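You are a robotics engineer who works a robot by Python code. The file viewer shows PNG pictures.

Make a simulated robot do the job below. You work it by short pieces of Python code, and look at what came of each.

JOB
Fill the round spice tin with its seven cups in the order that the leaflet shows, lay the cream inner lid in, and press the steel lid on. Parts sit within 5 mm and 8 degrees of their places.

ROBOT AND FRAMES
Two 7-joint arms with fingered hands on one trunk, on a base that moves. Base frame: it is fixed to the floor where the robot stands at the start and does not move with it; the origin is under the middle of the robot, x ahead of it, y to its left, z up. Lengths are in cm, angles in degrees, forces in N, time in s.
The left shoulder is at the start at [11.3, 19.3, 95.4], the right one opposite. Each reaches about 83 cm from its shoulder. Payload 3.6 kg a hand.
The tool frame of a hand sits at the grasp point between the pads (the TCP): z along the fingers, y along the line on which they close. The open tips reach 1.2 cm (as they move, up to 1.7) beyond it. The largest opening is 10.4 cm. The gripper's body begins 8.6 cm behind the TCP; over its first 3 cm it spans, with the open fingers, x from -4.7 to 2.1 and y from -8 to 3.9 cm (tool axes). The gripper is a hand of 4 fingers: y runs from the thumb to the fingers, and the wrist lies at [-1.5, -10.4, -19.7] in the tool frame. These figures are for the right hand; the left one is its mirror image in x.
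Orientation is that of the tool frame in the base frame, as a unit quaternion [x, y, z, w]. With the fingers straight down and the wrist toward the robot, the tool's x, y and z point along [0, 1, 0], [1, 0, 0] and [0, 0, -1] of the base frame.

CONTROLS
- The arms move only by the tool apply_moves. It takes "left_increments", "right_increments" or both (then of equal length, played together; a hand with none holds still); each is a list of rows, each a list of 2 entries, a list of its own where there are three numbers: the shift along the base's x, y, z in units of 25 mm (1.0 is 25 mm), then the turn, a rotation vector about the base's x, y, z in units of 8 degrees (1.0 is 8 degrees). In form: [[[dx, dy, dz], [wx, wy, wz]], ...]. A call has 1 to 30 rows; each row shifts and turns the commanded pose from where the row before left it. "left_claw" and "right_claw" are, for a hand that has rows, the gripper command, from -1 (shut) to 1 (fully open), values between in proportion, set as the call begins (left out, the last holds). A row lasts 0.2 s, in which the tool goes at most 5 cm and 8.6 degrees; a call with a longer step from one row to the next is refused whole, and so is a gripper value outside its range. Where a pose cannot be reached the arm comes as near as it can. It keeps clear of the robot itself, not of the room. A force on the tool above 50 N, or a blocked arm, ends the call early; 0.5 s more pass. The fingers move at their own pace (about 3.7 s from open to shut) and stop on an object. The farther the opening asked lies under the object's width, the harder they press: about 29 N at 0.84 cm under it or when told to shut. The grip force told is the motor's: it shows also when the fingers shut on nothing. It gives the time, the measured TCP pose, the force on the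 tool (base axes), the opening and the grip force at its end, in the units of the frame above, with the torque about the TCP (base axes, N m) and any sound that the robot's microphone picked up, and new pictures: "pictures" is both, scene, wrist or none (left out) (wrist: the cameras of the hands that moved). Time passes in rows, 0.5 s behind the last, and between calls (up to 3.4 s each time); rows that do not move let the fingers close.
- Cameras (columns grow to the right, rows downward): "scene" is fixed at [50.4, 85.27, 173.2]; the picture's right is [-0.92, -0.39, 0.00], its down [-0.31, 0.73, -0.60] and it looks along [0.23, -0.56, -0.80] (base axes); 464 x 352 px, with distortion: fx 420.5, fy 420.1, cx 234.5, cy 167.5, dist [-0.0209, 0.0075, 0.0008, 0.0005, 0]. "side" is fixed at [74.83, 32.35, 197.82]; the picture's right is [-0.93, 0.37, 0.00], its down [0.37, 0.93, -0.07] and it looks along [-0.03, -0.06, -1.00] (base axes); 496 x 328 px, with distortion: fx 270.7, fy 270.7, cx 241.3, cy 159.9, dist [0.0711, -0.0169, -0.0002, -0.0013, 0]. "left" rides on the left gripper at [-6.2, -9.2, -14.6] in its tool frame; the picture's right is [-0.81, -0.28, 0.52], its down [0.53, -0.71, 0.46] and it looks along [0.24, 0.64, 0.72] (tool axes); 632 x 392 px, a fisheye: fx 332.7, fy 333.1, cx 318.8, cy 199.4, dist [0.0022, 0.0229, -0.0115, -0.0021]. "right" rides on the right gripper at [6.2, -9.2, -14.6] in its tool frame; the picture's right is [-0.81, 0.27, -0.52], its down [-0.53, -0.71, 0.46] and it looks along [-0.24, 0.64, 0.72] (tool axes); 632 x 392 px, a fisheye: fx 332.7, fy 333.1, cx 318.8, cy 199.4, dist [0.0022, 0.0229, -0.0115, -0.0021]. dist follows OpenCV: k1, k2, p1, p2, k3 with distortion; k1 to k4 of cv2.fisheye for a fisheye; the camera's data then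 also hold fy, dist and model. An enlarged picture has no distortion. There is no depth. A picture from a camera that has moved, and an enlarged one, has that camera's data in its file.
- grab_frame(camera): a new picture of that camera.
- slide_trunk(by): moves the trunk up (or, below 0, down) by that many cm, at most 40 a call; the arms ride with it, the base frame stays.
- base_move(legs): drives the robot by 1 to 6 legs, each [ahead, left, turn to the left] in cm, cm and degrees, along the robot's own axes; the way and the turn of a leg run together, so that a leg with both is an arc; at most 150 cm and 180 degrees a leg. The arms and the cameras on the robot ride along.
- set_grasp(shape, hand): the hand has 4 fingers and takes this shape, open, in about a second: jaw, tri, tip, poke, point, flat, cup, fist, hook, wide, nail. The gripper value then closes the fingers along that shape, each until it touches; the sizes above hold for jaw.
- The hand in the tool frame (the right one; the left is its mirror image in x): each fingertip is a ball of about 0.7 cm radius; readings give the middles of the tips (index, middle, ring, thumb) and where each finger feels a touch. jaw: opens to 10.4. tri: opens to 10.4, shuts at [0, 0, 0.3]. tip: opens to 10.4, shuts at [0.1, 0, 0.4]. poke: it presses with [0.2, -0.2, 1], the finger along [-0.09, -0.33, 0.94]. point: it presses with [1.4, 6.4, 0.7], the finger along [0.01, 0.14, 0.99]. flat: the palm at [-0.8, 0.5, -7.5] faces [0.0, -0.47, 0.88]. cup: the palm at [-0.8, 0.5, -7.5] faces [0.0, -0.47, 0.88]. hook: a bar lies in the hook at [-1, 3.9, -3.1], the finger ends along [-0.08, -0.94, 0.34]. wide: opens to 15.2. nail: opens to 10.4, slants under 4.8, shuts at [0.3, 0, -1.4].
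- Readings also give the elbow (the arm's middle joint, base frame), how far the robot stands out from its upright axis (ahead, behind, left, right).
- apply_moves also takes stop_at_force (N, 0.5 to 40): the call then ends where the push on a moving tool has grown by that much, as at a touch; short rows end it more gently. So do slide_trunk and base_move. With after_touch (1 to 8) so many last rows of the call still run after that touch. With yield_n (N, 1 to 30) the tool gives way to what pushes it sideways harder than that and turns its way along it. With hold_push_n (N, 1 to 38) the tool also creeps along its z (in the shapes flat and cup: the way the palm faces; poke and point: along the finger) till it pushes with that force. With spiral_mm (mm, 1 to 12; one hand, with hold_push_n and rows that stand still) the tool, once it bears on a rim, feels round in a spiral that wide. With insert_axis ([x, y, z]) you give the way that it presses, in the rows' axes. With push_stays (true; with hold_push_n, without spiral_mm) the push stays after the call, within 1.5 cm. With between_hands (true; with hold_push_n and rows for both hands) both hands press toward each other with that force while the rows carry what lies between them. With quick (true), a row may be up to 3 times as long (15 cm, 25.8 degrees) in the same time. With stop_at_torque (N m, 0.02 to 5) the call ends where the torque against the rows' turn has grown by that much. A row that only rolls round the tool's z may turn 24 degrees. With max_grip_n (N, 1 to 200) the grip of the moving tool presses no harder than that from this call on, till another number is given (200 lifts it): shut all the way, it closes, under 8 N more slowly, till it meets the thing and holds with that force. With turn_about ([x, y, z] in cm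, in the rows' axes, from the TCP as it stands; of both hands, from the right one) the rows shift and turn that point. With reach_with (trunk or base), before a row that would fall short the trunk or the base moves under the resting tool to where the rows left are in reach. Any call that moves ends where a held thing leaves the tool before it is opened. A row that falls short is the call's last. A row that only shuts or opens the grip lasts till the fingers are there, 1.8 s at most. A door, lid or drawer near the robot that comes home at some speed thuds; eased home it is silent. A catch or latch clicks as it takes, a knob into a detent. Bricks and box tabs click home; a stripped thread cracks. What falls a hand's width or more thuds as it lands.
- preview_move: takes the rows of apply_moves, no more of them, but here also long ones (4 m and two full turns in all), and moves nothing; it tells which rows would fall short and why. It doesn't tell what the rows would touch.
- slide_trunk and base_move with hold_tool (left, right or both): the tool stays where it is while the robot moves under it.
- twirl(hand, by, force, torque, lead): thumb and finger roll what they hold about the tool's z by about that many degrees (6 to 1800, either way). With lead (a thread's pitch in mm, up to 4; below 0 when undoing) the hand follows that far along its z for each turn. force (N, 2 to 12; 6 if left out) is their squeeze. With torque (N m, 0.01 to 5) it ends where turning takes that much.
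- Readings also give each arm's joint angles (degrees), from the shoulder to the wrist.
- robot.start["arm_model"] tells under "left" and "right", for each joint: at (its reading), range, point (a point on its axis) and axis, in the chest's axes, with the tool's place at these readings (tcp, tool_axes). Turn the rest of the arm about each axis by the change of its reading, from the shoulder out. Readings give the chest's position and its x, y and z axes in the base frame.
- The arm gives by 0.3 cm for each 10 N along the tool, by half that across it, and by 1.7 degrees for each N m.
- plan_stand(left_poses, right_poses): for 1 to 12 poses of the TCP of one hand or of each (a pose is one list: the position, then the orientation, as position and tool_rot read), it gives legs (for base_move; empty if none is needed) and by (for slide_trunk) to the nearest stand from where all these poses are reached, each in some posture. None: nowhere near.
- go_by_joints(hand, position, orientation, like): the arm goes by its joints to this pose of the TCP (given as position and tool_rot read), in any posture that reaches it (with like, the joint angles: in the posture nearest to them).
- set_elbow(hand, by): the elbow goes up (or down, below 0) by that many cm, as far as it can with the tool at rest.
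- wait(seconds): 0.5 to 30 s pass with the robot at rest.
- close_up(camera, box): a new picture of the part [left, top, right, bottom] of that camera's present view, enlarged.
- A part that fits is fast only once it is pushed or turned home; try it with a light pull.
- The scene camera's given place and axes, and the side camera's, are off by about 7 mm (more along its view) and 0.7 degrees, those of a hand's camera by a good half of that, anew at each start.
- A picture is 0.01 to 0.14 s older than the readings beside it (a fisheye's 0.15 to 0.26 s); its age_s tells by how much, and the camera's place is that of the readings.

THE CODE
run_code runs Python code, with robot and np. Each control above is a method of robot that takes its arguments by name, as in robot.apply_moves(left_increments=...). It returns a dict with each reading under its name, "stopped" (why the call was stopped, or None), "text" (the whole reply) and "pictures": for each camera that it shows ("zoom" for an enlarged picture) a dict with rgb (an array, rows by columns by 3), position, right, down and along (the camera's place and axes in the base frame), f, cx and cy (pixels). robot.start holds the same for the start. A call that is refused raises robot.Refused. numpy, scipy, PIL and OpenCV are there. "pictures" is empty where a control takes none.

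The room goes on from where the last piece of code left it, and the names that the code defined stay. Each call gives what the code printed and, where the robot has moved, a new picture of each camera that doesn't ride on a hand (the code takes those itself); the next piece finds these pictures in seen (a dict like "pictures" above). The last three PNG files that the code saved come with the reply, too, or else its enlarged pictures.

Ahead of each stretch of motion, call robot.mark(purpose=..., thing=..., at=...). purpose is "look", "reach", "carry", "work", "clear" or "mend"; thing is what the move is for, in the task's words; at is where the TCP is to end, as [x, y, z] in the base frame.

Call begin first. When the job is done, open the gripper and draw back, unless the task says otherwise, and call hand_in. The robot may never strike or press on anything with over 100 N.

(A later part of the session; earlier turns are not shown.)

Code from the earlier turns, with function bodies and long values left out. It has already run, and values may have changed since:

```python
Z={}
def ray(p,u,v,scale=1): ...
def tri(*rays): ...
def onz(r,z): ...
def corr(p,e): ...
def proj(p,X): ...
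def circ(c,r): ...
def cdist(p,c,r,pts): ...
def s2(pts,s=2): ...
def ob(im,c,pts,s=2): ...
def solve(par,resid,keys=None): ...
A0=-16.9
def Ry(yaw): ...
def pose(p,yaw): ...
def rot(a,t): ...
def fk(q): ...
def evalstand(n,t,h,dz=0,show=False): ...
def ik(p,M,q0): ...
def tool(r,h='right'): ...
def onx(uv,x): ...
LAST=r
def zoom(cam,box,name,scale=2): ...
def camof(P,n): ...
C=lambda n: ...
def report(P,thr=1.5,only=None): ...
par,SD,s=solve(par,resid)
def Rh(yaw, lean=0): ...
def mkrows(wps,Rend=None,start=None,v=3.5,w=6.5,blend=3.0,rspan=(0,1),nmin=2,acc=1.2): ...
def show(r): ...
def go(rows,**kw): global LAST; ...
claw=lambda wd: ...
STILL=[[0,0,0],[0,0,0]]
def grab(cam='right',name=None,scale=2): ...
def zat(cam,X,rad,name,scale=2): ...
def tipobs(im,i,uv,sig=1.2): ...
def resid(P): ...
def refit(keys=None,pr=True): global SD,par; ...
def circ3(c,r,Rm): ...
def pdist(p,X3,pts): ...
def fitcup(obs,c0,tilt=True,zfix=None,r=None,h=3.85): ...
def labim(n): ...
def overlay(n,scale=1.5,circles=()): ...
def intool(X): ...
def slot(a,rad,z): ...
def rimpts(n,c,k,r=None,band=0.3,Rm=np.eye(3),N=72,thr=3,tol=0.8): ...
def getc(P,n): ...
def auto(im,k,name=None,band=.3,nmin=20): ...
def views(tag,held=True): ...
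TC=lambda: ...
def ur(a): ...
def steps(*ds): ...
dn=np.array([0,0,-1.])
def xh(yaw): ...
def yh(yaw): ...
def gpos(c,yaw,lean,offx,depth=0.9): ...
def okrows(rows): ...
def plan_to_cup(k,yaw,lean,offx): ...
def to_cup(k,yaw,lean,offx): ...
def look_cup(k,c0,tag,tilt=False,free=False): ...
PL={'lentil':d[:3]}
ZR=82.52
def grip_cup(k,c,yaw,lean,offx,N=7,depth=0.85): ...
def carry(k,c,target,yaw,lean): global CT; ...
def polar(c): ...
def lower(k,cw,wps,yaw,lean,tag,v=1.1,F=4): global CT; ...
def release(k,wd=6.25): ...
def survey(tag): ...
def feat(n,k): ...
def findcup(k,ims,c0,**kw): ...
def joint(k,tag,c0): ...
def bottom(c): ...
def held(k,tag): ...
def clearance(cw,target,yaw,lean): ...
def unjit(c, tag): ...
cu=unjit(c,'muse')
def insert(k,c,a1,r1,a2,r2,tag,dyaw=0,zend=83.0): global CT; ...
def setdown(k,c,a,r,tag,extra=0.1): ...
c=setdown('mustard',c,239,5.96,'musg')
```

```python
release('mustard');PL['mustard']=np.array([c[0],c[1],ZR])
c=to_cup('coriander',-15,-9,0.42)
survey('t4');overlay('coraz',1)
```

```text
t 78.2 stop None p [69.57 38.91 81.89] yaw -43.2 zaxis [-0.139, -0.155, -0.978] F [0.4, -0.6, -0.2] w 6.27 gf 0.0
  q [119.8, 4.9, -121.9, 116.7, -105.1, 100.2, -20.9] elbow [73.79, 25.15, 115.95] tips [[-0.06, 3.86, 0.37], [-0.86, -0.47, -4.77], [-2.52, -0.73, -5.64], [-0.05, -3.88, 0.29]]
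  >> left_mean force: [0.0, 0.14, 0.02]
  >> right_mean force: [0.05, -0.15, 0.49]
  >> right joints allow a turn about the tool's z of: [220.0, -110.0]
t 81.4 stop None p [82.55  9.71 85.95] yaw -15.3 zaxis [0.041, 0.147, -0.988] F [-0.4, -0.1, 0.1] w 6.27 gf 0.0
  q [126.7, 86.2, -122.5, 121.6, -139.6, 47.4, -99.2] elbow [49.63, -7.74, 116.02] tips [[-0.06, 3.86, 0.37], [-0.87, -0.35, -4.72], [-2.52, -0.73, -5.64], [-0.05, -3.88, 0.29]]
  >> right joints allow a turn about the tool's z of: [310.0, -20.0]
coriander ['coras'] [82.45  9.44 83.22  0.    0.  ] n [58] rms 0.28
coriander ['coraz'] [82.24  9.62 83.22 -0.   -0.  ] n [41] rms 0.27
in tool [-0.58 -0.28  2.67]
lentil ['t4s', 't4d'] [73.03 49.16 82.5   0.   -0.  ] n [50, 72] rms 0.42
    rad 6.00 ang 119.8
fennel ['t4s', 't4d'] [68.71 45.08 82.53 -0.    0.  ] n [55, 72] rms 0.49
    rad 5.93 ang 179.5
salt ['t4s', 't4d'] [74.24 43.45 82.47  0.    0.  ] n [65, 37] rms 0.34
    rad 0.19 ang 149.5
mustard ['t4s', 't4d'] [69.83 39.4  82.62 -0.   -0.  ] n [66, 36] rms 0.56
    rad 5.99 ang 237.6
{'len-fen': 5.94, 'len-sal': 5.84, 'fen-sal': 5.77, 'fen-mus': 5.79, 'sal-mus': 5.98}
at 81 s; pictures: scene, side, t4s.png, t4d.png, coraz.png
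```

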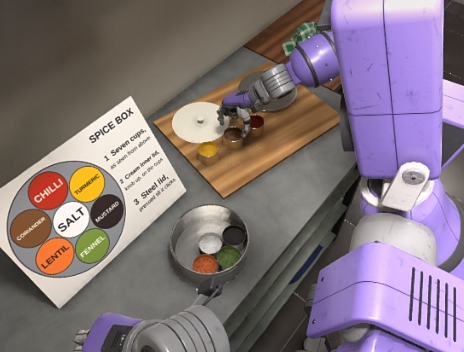

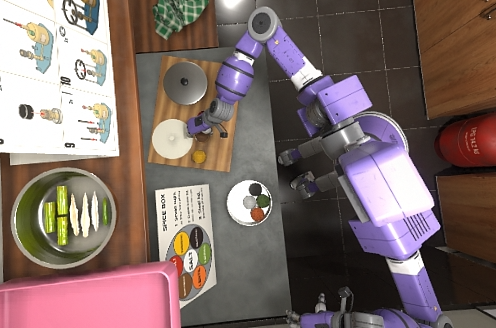

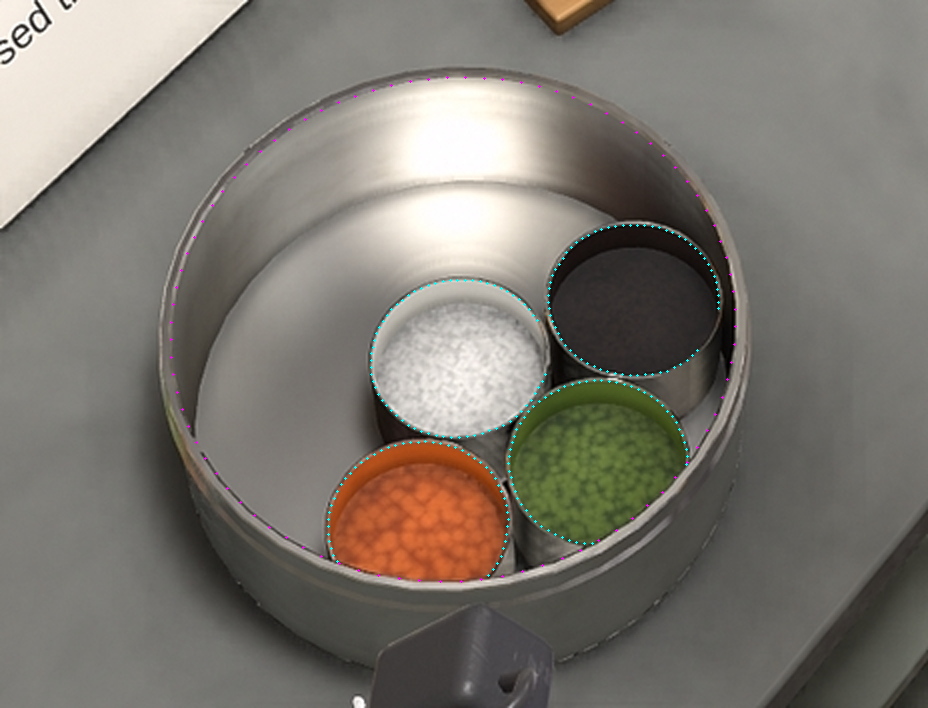

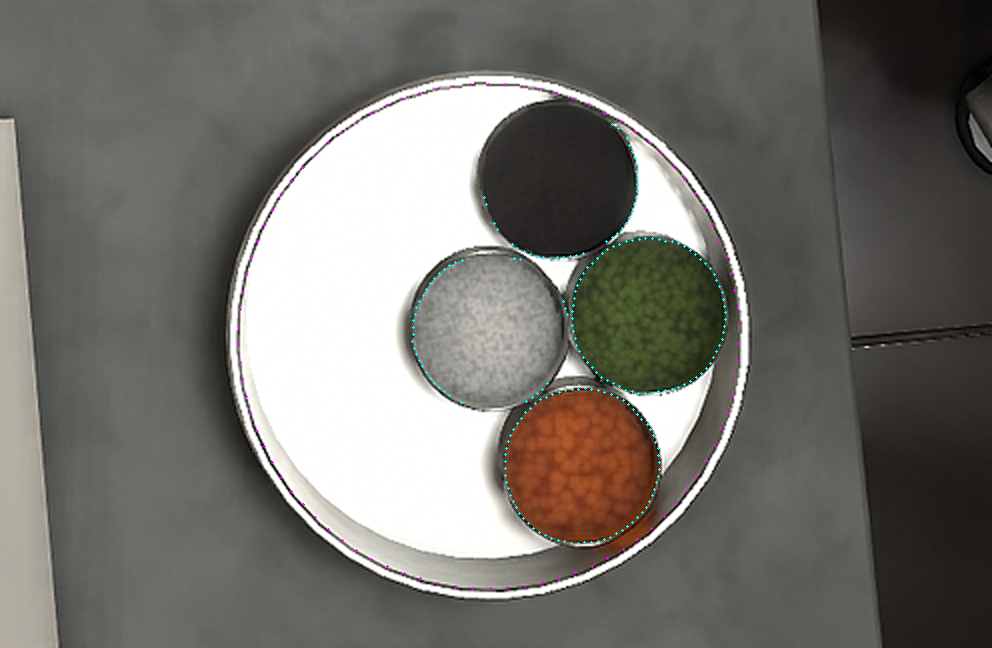

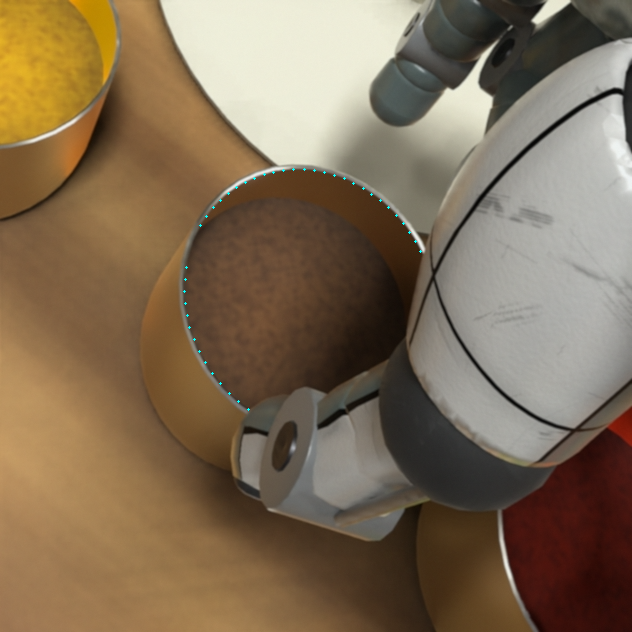

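```python
PL['mustard']=findcup('mustard',['t4s'],PL['mustard'],zfix=ZR)[:3]
c=grip_cup('coriander',np.array([82.3,9.58,83.22]),-15,-9,0.45,depth=0.9)
if c is not None and LAST['right_gripper_force']>4 and 4.7<LAST['right_gripper_width']<5.5:
    c=carry('coriander',c,slot(55,5.45,87.75),A0-32,-9)
```

```text
mustard ['t4s'] [69.85 39.36 82.52 -0.   -0.  ] n [66] rms 0.29
t 83.2 stop None p [82.57 10.02 82.54] yaw -14.8 zaxis [0.04, 0.151, -0.988] F [0.5, 0.6, -0.2] w 6.99 gf 0.0
  q [121.6, 83.2, -124.0, 119.0, -146.7, 43.4, -92.6] elbow [51.4, -7.08, 115.44] tips [[-0.08, 4.27, 0.38], [-0.87, -0.35, -4.72], [-2.52, -0.73, -5.64], [-0.09, -4.17, 0.29]]
  >> right joints allow a turn about the tool's z of: [310.0, -20.0]
coriander ['corbs'] [82.44  9.45 83.22 -0.    0.  ] n [44] rms 0.43
coriander ['corbz'] [82.47  9.59 83.22 -0.   -0.  ] n [38] rms 0.25
in tool [-0.33  0.01 -0.74]
t 84.9 stop None p [82.57  9.99 82.53] yaw -14.8 zaxis [0.04, 0.151, -0.988] F [0.0, 0.1, -0.3] w 5.13 gf 7.5
  q [121.6, 83.2, -124.0, 118.9, -146.7, 43.4, -92.6] elbow [51.4, -7.08, 115.44] tips [[0.02, 3.24, 0.38], [-0.93, -0.46, -5.34], [-2.46, -0.7, -6.11], [0.0, -3.38, 0.28]]
  >> left_mean force: [0.09, 0.13, -0.15]
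  >> right_mean force: [-0.04, 0.05, 0.03]
  >> right_touch: [[0.03, 2.76, 0.39], -, -, [-0.04, -2.73, 0.29]]
  >> right joints allow a turn about the tool's z of: [310.0, -20.0]
coriander ['corcz', 'corcs'] [82.39  9.62 83.41  0.79 -0.04] n [37, 38] rms 0.42
in tool [-0.26 -0.08 -0.93]
t 89.3 stop None p [79.05 46.95 87.05] yaw -48.7 zaxis [0.121, 0.103, -0.987] F [-0.3, 0.3, -1.1] w 5.1 gf 7.3
  q [122.5, 3.8, -114.4, 106.5, -114.1, 97.4, -17.9] elbow [73.79, 25.9, 118.23] tips [[0.02, 3.24, 0.38], [-0.93, -0.36, -5.85], [-2.5, -0.38, -6.59], [0.0, -3.38, 0.28]]
  >> right_touch: [[-0.01, 2.83, 0.42], -, -, [-0.03, -2.79, 0.29]]
  >> right joints allow a turn about the tool's z of: [230.0, -150.0]
coriander ['corey', 'cores'] [78.78 46.29 87.08 -1.55 -2.25] n [32, 15] rms 0.78
joint [78.66 46.63 87.83  0.04 -0.47] rad 5.43 ang 54.8 jit [-0.1  -0.11 -0.11  0.07  0.35 -0.03] [('z', 'len', 51), ('l', 'len', 47), ('z', 'fen', 44), ('l', 'fen', 29), ('z', 'sal', 28), ('l', 'sal', 46), ('z', 'mus', 69), ('y', 'cor', 32), ('s', 'cor', 16), ('l', 'cor', 30), ('d', 'cor', 18)] rms 0.33
bottom [78.69 46.64 83.63] rad 5.45 ang 54.6
  dist to lentil top 6.16 bottom 6.19
  dist to salt top 5.44 bottom 5.47
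at 89 s; pictures: scene, side, corez.png, cores.png, corel.png
```

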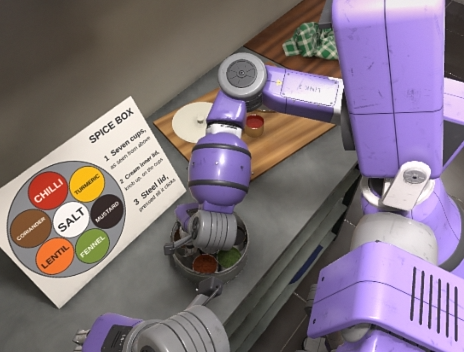

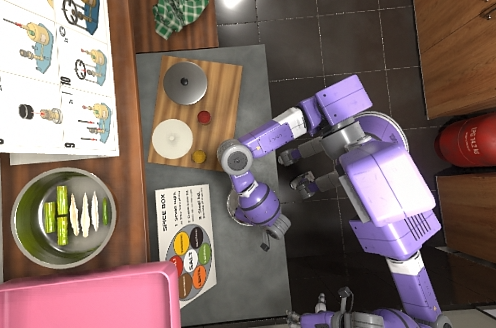

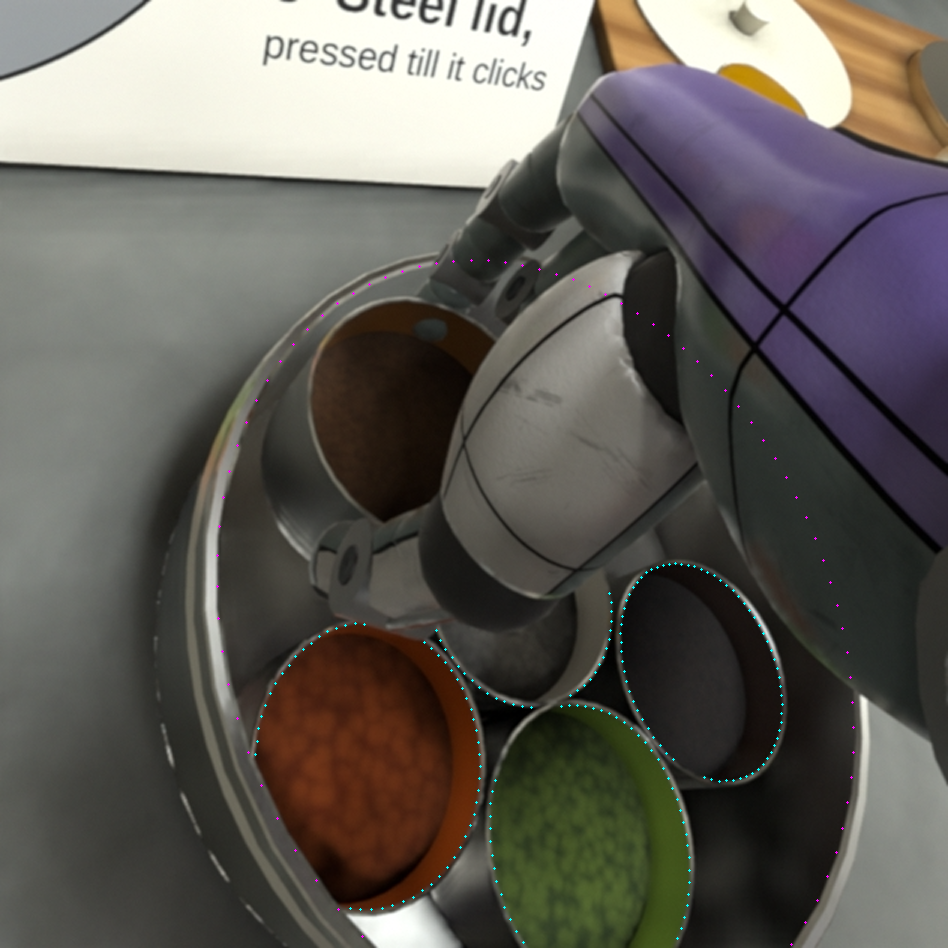

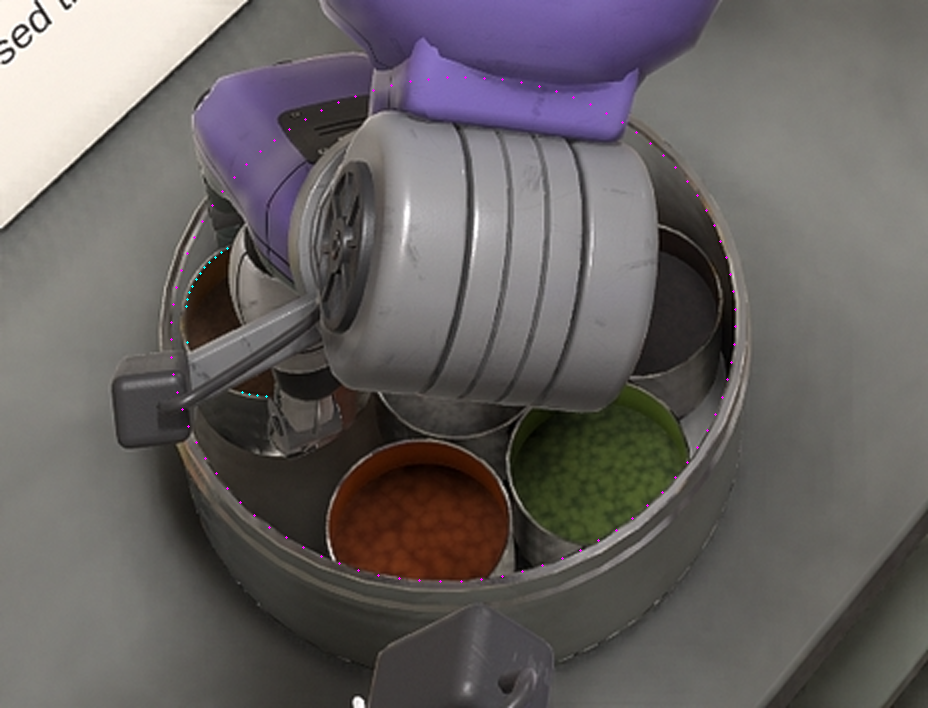

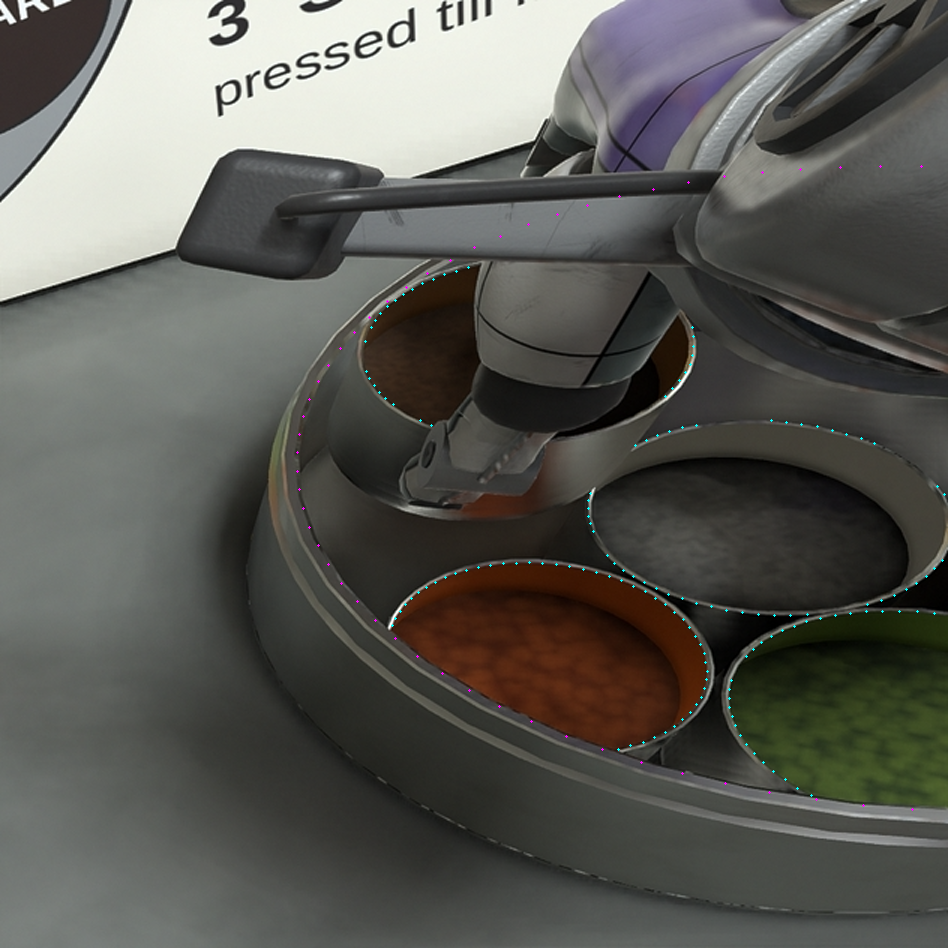

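```python
cu=unjit(c,'core');print(intool(cu))
for yw in(-32,-34): print(yw);clearance(cu,slot(60,5.97,ZR),A0+yw,-9)
c=insert('coriander',c,56.5,5.92,59,5.92,'corf',dyaw=-1.5)
```

```text
[-0.47 -0.05 -0.71]
-32
   index open z 81.5 wall 0.62 {}
   thumb open z 81.6 wall 0.35 {'lentil': 0.24}
   iDIP open z 83.1 wall 0.40 {}
   iPIP open z 85.2 wall 0.34 {}
   tIP open z 83.6 wall -0.02 {}
   mPIP z 85.0 wall 2.03 {}
   rPIP z 85.6 wall 3.97 {}
-34
   index open z 81.5 wall 0.73 {}
   thumb open z 81.6 wall 0.24 {'lentil': 0.38}
   iDIP open z 83.1 wall 0.52 {}
   iPIP open z 85.2 wall 0.45 {}
   tIP open z 83.6 wall -0.14 {}
   mPIP z 85.0 wall 2.15 {}
   rPIP z 85.6 wall 4.11 {}
t 91.9 stop None p [78.99 47.53 82.23] yaw -50.2 zaxis [0.123, 0.1, -0.987] F [0.5, -0.1, -0.7] w 5.1 gf 7.3
  q [116.8, 0.8, -118.1, 100.7, -117.8, 95.0, -15.9] elbow [73.3, 27.47, 114.94] tips [[0.02, 3.24, 0.38], [-0.93, -0.36, -5.85], [-2.5, -0.38, -6.59], [0.0, -3.38, 0.28]]
  >> right_touch: [[-0.03, 2.78, 0.42], -, -, [-0.01, -2.74, 0.35]]
  >> right joints allow a turn about the tool's z of: [230.0, -80.0]
coriander ['corfy', 'corfs'] [78.62 47.29 82.84  0.42 -1.08] n [29, 18] rms 0.83
joint [78.73 47.19 83.05  0.36 -0.28] rad 5.84 ang 58.6 jit [ 0.02 -0.22  0.04 -0.04  0.2  -0.12] [('z', 'len', 34), ('l', 'len', 39), ('z', 'fen', 58), ('z', 'sal', 25), ('z', 'mus', 25), ('y', 'cor', 29), ('s', 'cor', 21), ('d', 'cor', 17)] rms 0.25
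bottom [78.75 47.22 78.85] rad 5.87 ang 58.7
  dist to lentil top 6.03 bottom 6.04
  dist to salt top 5.84 bottom 5.88
at 92 s; pictures: scene, side, corfz.png, corfs.png, corfl.png
```

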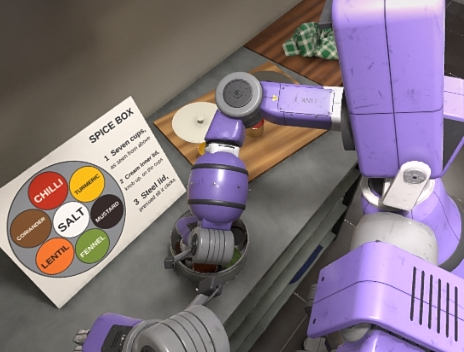

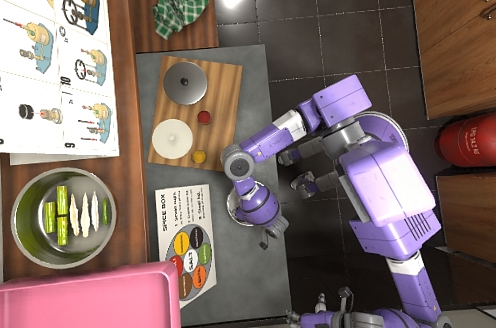

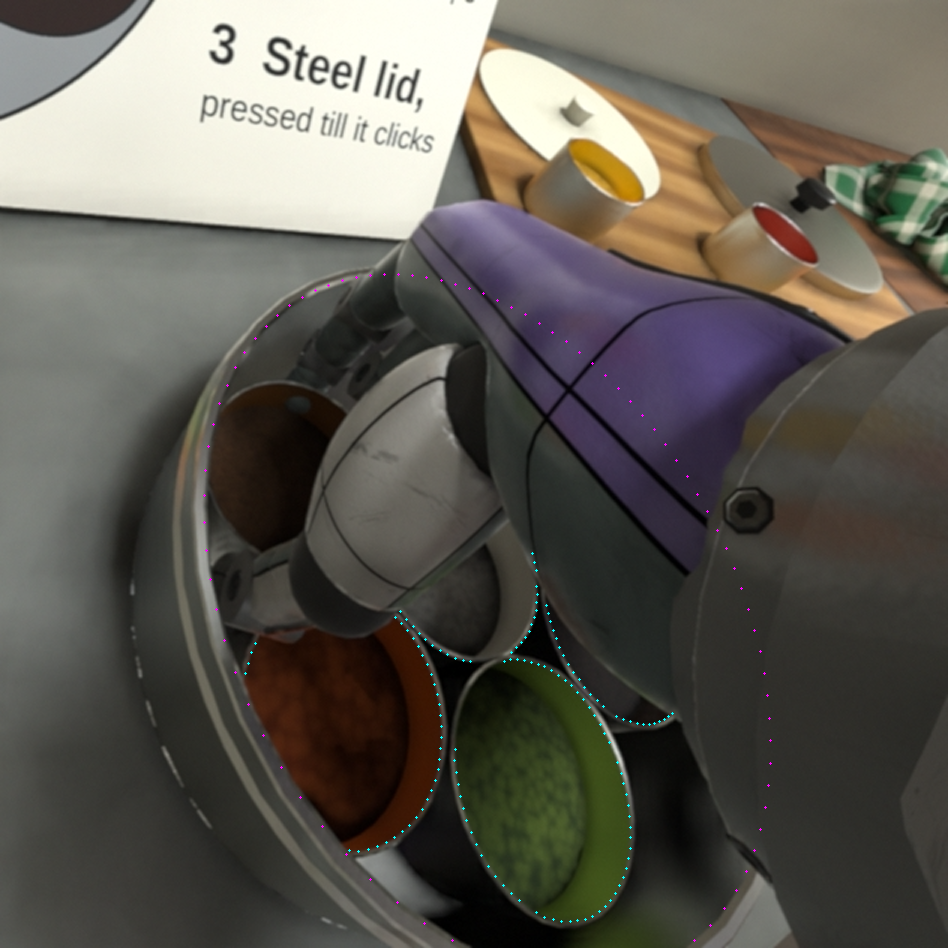

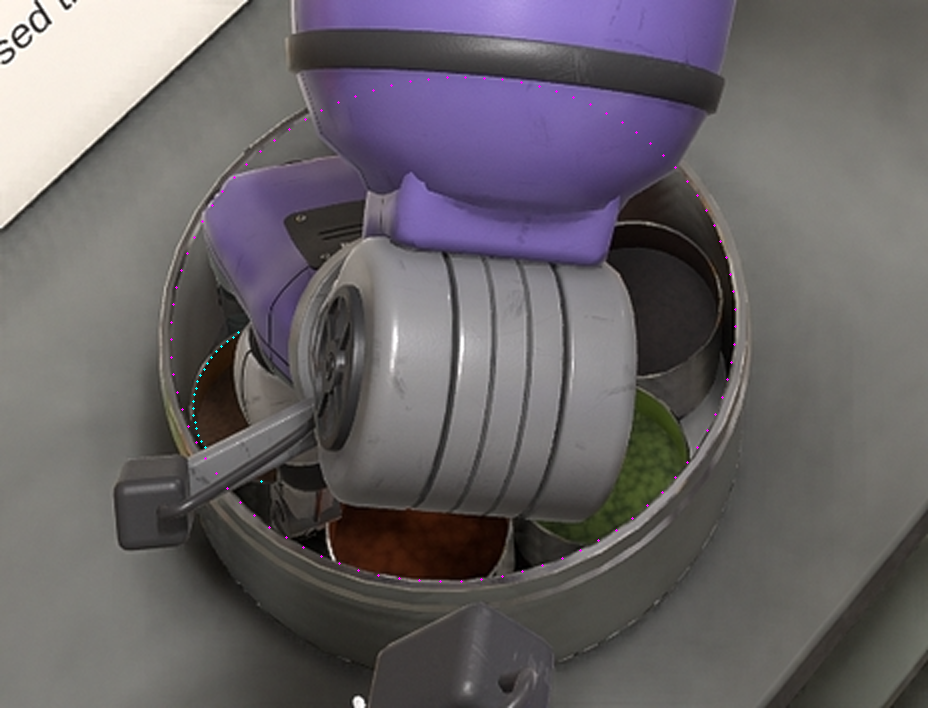

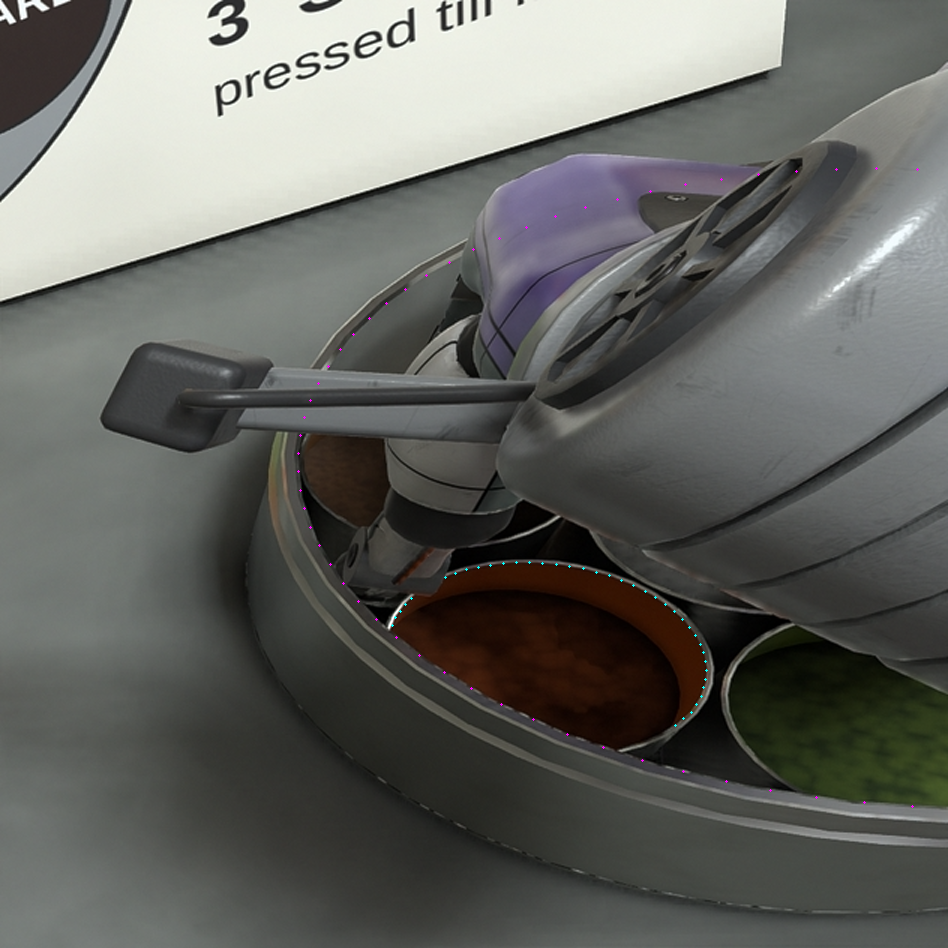

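```python
c=setdown('coriander',c,59.7,5.93,'corg')
```

```text
[-0.02  0.13  0.  ] 0.6315208959484323
t 93.4 stop stopped in row 5 (right hand): the force on the tool changed by as much as was asked; the commanded pose now lies on the row's line, as far along as the tool got p [79.15 47.7  81.77] yaw -50.2 zaxis [0.123, 0.1, -0.987] F [-0.7, -0.4, 1.1] w 5.07 gf 7.2
  q [116.3, 0.4, -118.4, 100.0, -118.1, 94.7, -16.0] elbow [73.21, 27.67, 114.76] tips [[-0.04, 3.19, 0.41], [-0.9, -0.21, -5.95], [-2.5, -0.38, -6.59], [0.18, -3.42, 0.26]]
  >> right_touch: [[-0.12, 2.78, 0.39], -, -, [0.14, -2.85, 0.32]]
  >> right joints allow a turn about the tool's z of: [230.0, -70.0]
  >> stopped in row 5 (right hand): the force on the tool changed by as much as was asked; the commanded pose now lies on the row's line, as far along as the tool got
coriander ['corgy', 'corgs'] [78.62 47.26 82.32 -0.99 -0.67] n [24] rms 0.23
joint [78.74 47.4  82.6   0.22 -0.35] rad 5.99 ang 60.1 jit [-0.1  -0.17  0.04  0.03 -0.   -0.05] [('z', 'len', 33), ('l', 'len', 39), ('z', 'fen', 53), ('y', 'cor', 23), ('s', 'cor', 20), ('d', 'cor', 17)] rms 0.22
bottom [78.77 47.42 78.4 ] rad 6.02 ang 60.0
  dist to lentil top 5.97 bottom 5.99
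  dist to salt top 5.99 bottom 6.02
at 93 s; pictures: scene, side, corgz.png, corgs.png, corgl.png
```

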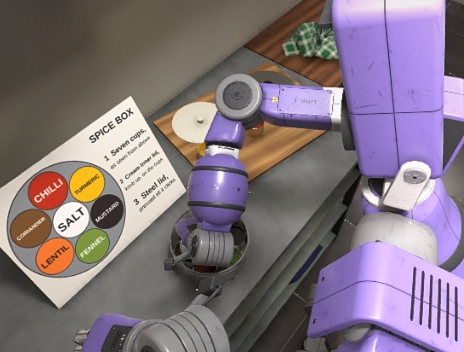

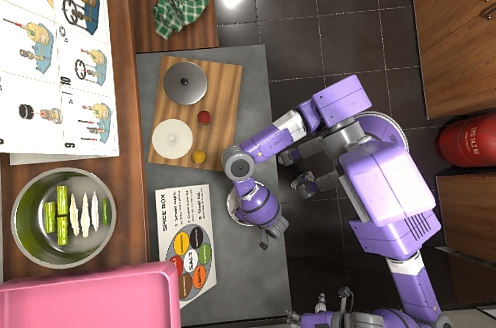

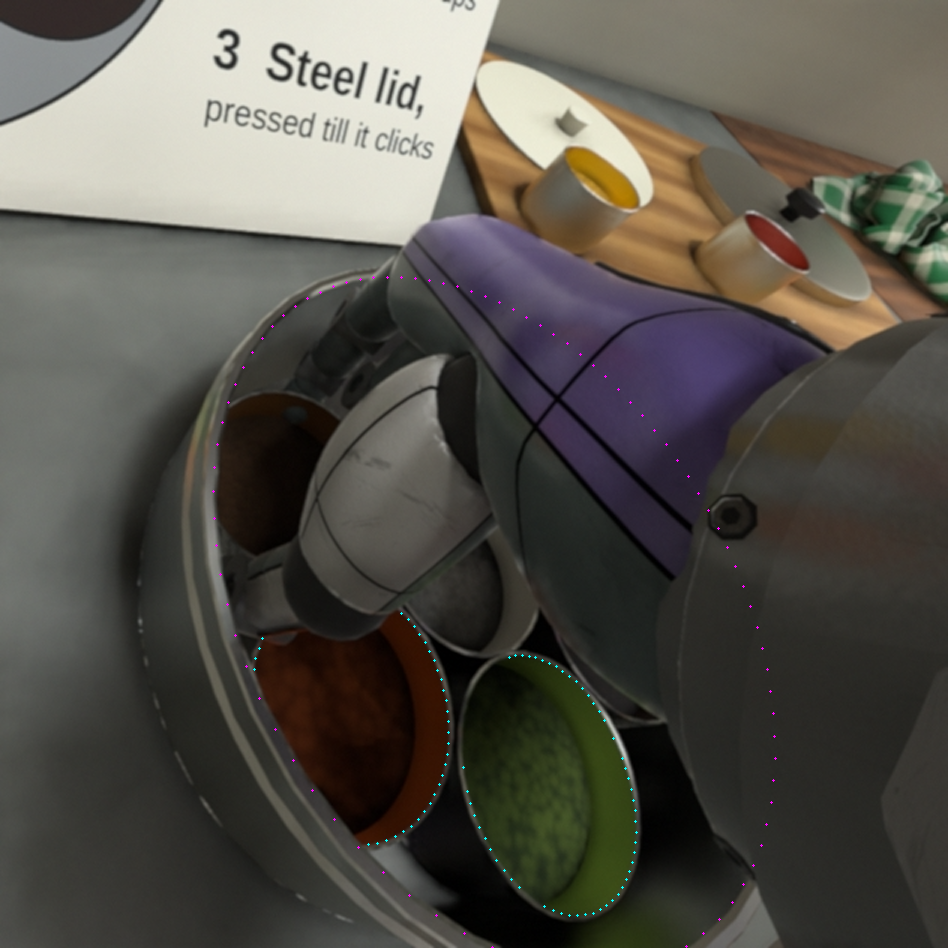

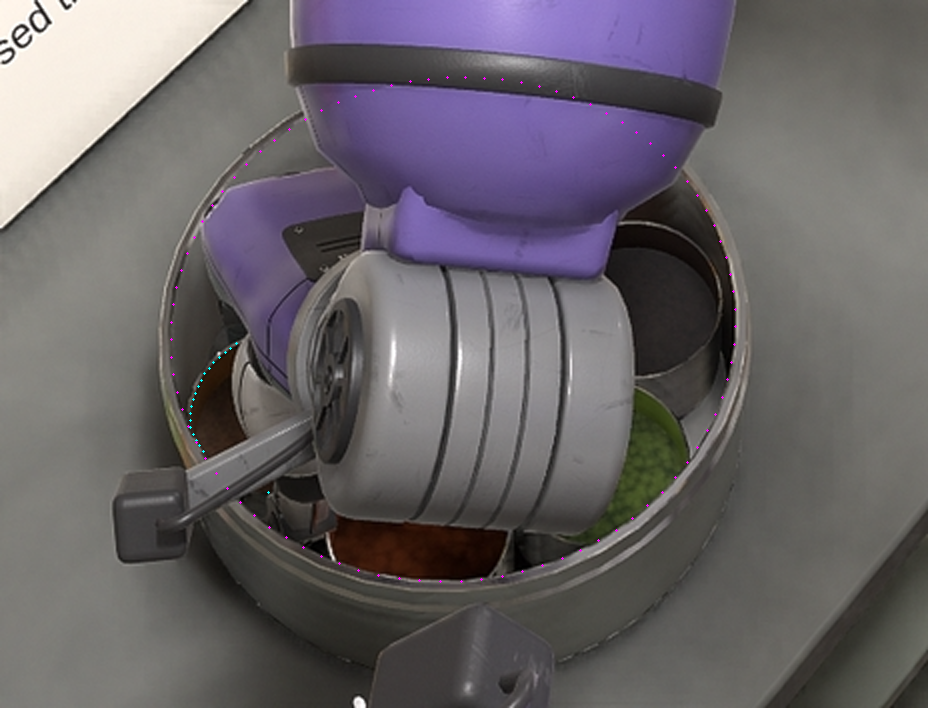

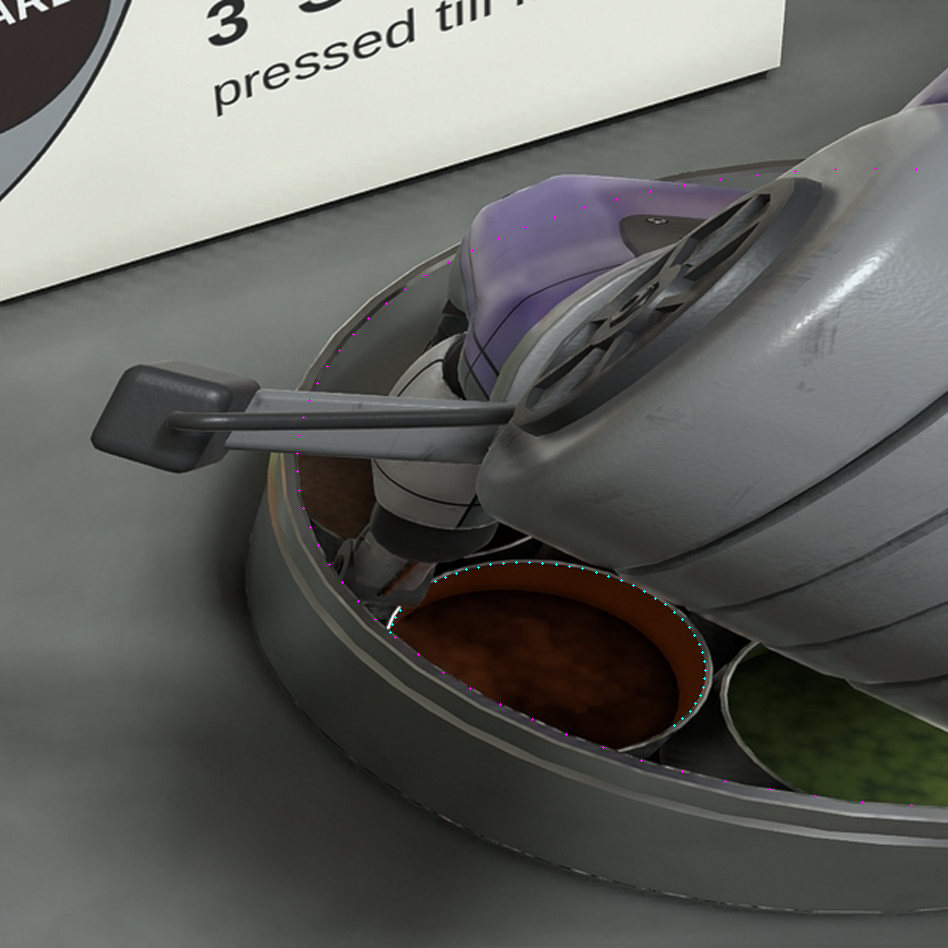

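```python
release('coriander',6.05);PL['coriander']=np.array([c[0],c[1],ZR])
c=to_cup('chilli',5,12,-0.45)
def survey(tag):
    zoom('scene',[160,195,262,290],tag+'s');zoom('side',[215,174,285,230],tag+'d')
    for k in PL:
        d=findcup(k,[tag+'s'],PL[k],band=.3,zfix=ZR) if k in('mustard','salt') else findcup(k,[tag+'s',tag+'d'],PL[k],band=.3)
        if d is not None: PL[k]=d[:3];print('   ',polar(d))
    ks=list(PL)
    print({a[:3]+'-'+b[:3]:round(float(np.linalg.norm(PL[a][:2]-PL[b][:2])),2) for i,a in enumerate(ks) for b in ks[i+1:] if np.linalg.norm(PL[a][:2]-PL[b][:2])<7.5})
    overlay(tag+'s',2,TC());overlay(tag+'d',2,TC())
survey('t5');overlay('chiaz',1)
```

```text
t 94.8 stop None p [79.17 47.71 81.74] yaw -50.2 zaxis [0.123, 0.1, -0.987] F [-0.2, -0.6, 0.4] w 5.97 gf 0.0
  q [116.3, 0.4, -118.4, 99.9, -118.1, 94.7, -16.0] elbow [73.21, 27.67, 114.76] tips [[0.03, 3.75, 0.39], [-0.89, -0.46, -4.79], [-2.5, -0.73, -5.64], [-0.02, -3.75, 0.32]]
  >> left_mean force: [0.12, 0.19, -0.26]
  >> right_mean force: [0.11, -0.11, 0.37]
  >> right joints allow a turn about the tool's z of: [230.0, -70.0]
t 98.9 stop None p [78.49  2.05 85.99] yaw 5.0 zaxis [0.022, -0.203, -0.979] F [-0.3, -0.7, 0.4] w 5.97 gf 0.1
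  q [126.3, 97.7, -120.7, 123.0, -139.1, 47.2, -137.7] elbow [43.71, -8.55, 115.13] tips [[0.03, 3.75, 0.39], [-0.89, -0.46, -4.79], [-2.5, -0.73, -5.64], [-0.02, -3.75, 0.32]]
  >> right joints allow a turn about the tool's z of: [330.0, -10.0]
chilli ['chias'] [78.54  2.45 83.22 -0.    0.  ] n [72] rms 0.29
chilli ['chiaz'] [78.6   2.52 83.29 -0.   -0.  ] n [72] rms 2.50
in tool [1.   0.14 2.55]
lentil ['t5s', 't5d'] [73.03 49.16 82.5   0.   -0.  ] n [49, 69] rms 0.44
    rad 6.00 ang 119.8
fennel ['t5s', 't5d'] [68.72 45.09 82.53 -0.    0.  ] n [55, 72] rms 0.54
    rad 5.93 ang 179.4
salt ['t5s'] [74.23 43.46 82.52  0.    0.  ] n [67] rms 0.26
    rad 0.22 ang 149.7
mustard ['t5s'] [69.86 39.36 82.52 -0.   -0.  ] n [67] rms 0.39
    rad 6.00 ang 238.1
coriander ['t5s', 't5d'] [78.76 47.39 82.48 -0.   -0.  ] n [65, 61] rms 0.41
    rad 6.00 ang 59.8
{'len-fen': 5.93, 'len-sal': 5.82, 'len-cor': 6.0, 'fen-sal': 5.74, 'fen-mus': 5.84, 'sal-mus': 5.99, 'sal-cor': 6.0}
at 99 s; pictures: scene, side, t5s.png, t5d.png, chiaz.png
```

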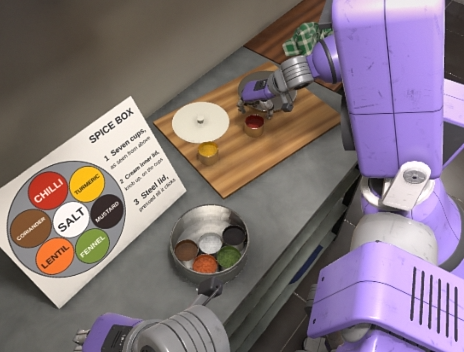

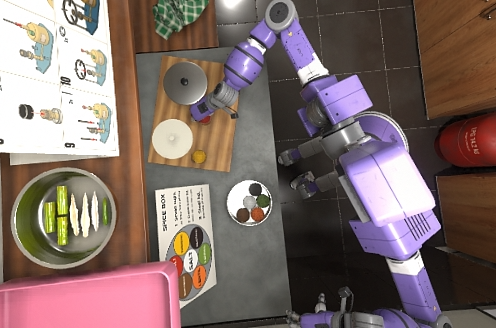

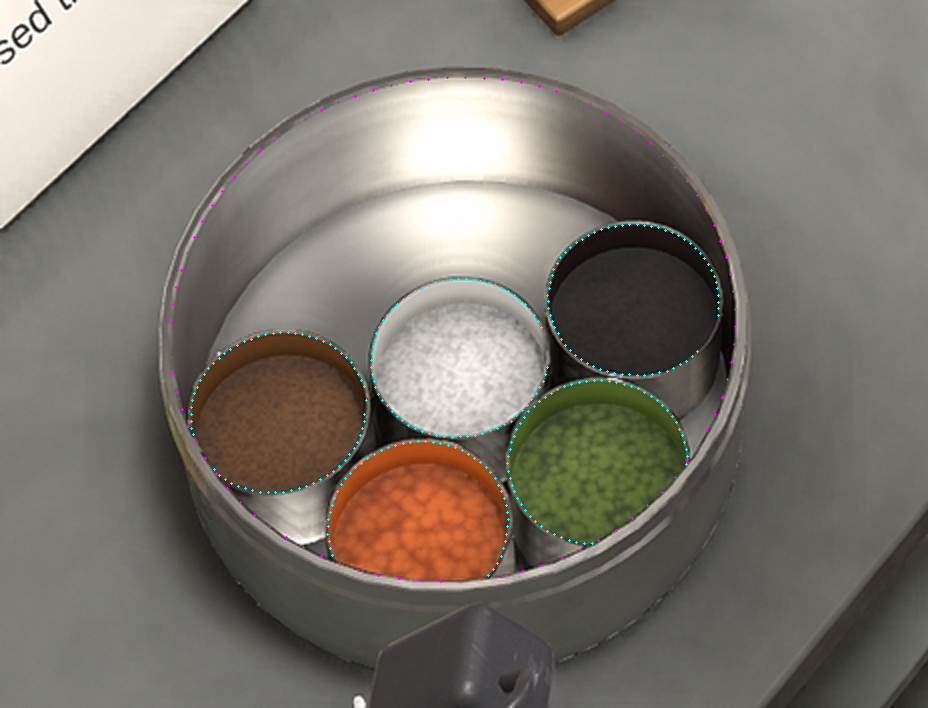

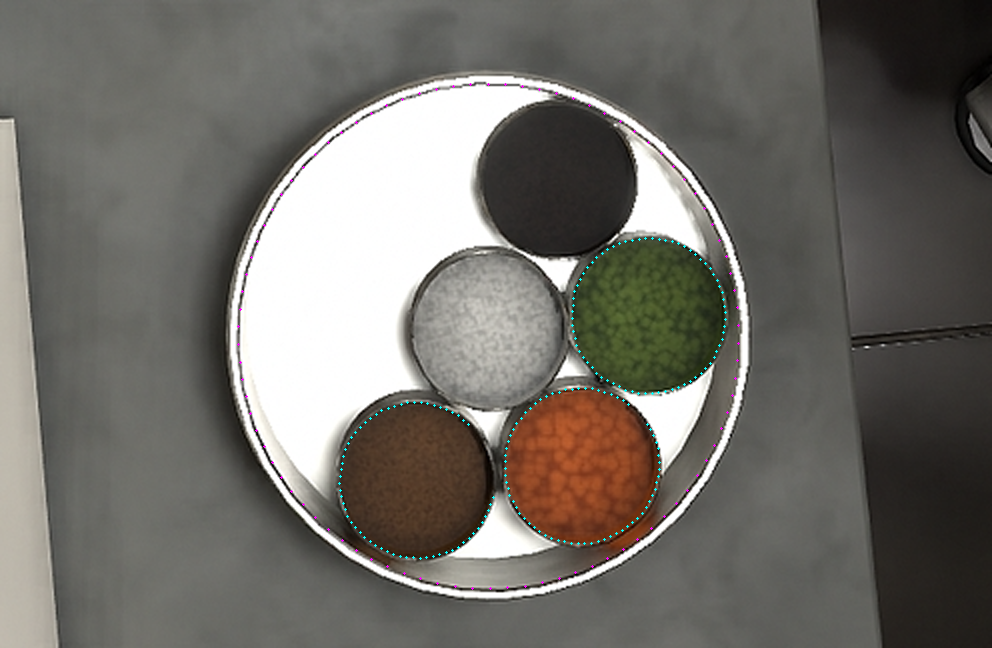

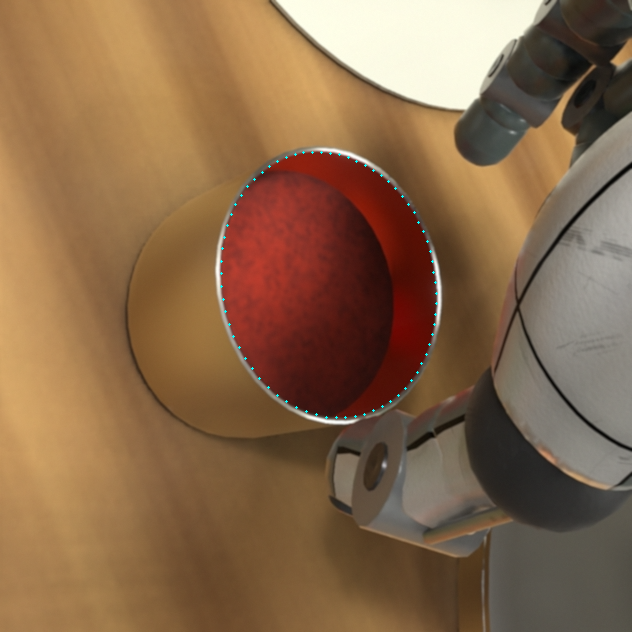

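```python
f=findcup('chilli',['chiaz'],c)
c=grip_cup('chilli',0.7*f[:3]+0.3*np.array([78.54,2.45,83.22]),5,12,-0.45,depth=0.9)
if c is not None and LAST['right_gripper_force']>4 and 4.7<LAST['right_gripper_width']<5.5:
    c=carry('chilli',c,slot(-5,5.45,87.75),A0+87,12)
```

```text
chilli ['chiaz'] [78.56  2.56 83.38  0.    0.  ] n [72] rms 0.34
t 100.6 stop None p [78.8   2.03 82.82] yaw 5.0 zaxis [0.015, -0.21, -0.977] F [0.1, -0.2, 0.1] w 6.81 gf 0.0
  q [122.8, 93.7, -124.2, 119.8, -146.0, 43.1, -130.0] elbow [45.4, -8.43, 115.15] tips [[0.01, 4.21, 0.44], [-0.89, -0.46, -4.79], [-2.5, -0.73, -5.64], [0.02, -4.21, 0.33]]
  >> right joints allow a turn about the tool's z of: [330.0, -20.0]
chilli ['chibs'] [78.54  2.45 83.22 -0.   -0.  ] n [66] rms 0.28
chilli ['chibz'] [78.59  2.59 83.22  0.    0.  ] n [47] rms 0.47
in tool [ 0.48 -0.16 -0.52]
t 102.1 stop None p [78.79  2.02 82.82] yaw 5.0 zaxis [0.015, -0.21, -0.977] F [-0.1, 0.0, -0.5] w 4.97 gf 7.1
  q [122.8, 93.7, -124.2, 119.8, -146.0, 43.1, -130.0] elbow [45.4, -8.43, 115.15] tips [[0.0, 3.14, 0.4], [-0.88, -0.41, -5.19], [-2.54, -0.67, -6.07], [-0.01, -3.45, 0.27]]
  >> left_mean force: [0.05, 0.02, -0.12]
  >> right_mean force: [0.05, -0.01, -0.03]
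  >> right_touch: [[0.13, 2.59, 0.41], -, -, [0.1, -2.9, 0.39]]
  >> right joints allow a turn about the tool's z of: [330.0, -20.0]
chilli ['chicz', 'chics'] [78.52  2.61 83.38  0.19  0.2 ] n [45, 65] rms 0.76
in tool [ 0.48 -0.22 -0.68]
t 106.8 stop None p [80.04 41.47 87.01] yaw 69.9 zaxis [0.195, -0.077, -0.978] F [-0.1, 0.1, -0.6] w 4.94 gf 6.9
  q [118.3, 42.4, -111.3, 120.9, -129.5, 41.2, -152.7] elbow [68.92, 5.91, 115.9] tips [[0.0, 3.14, 0.4], [-0.97, -0.3, -5.89], [-2.5, -0.56, -6.53], [0.01, -3.36, 0.33]]
  >> right_touch: [[0.17, 2.62, 0.42], -, -, [0.11, -2.87, 0.19]]
  >> right joints allow a turn about the tool's z of: [350.0, -10.0]
chilli ['chiey', 'chies'] [79.46 41.4  87.91 -2.12 -1.  ] n [41, 12] rms 0.60
joint [79.33 41.44 87.55 -0.98 -1.47] rad 5.30 ang 356.3 jit [-0.35  0.06 -0.1   0.15  0.12  0.  ] [('z', 'len', 70), ('l', 'len', 47), ('z', 'fen', 68), ('l', 'fen', 31), ('z', 'sal', 57), ('l', 'sal', 50), ('z', 'mus', 47), ('z', 'cor', 54), ('l', 'cor', 61), ('y', 'chi', 41), ('s', 'chi', 32), ('l', 'chi', 40)] rms 0.37
bottom [79.44 41.37 83.36] rad 5.43 ang 356.0
  dist to salt top 5.49 bottom 5.62
  dist to coriander top 5.98 bottom 6.06
at 107 s; pictures: scene, side, chiez.png, chies.png, chiel.png
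```

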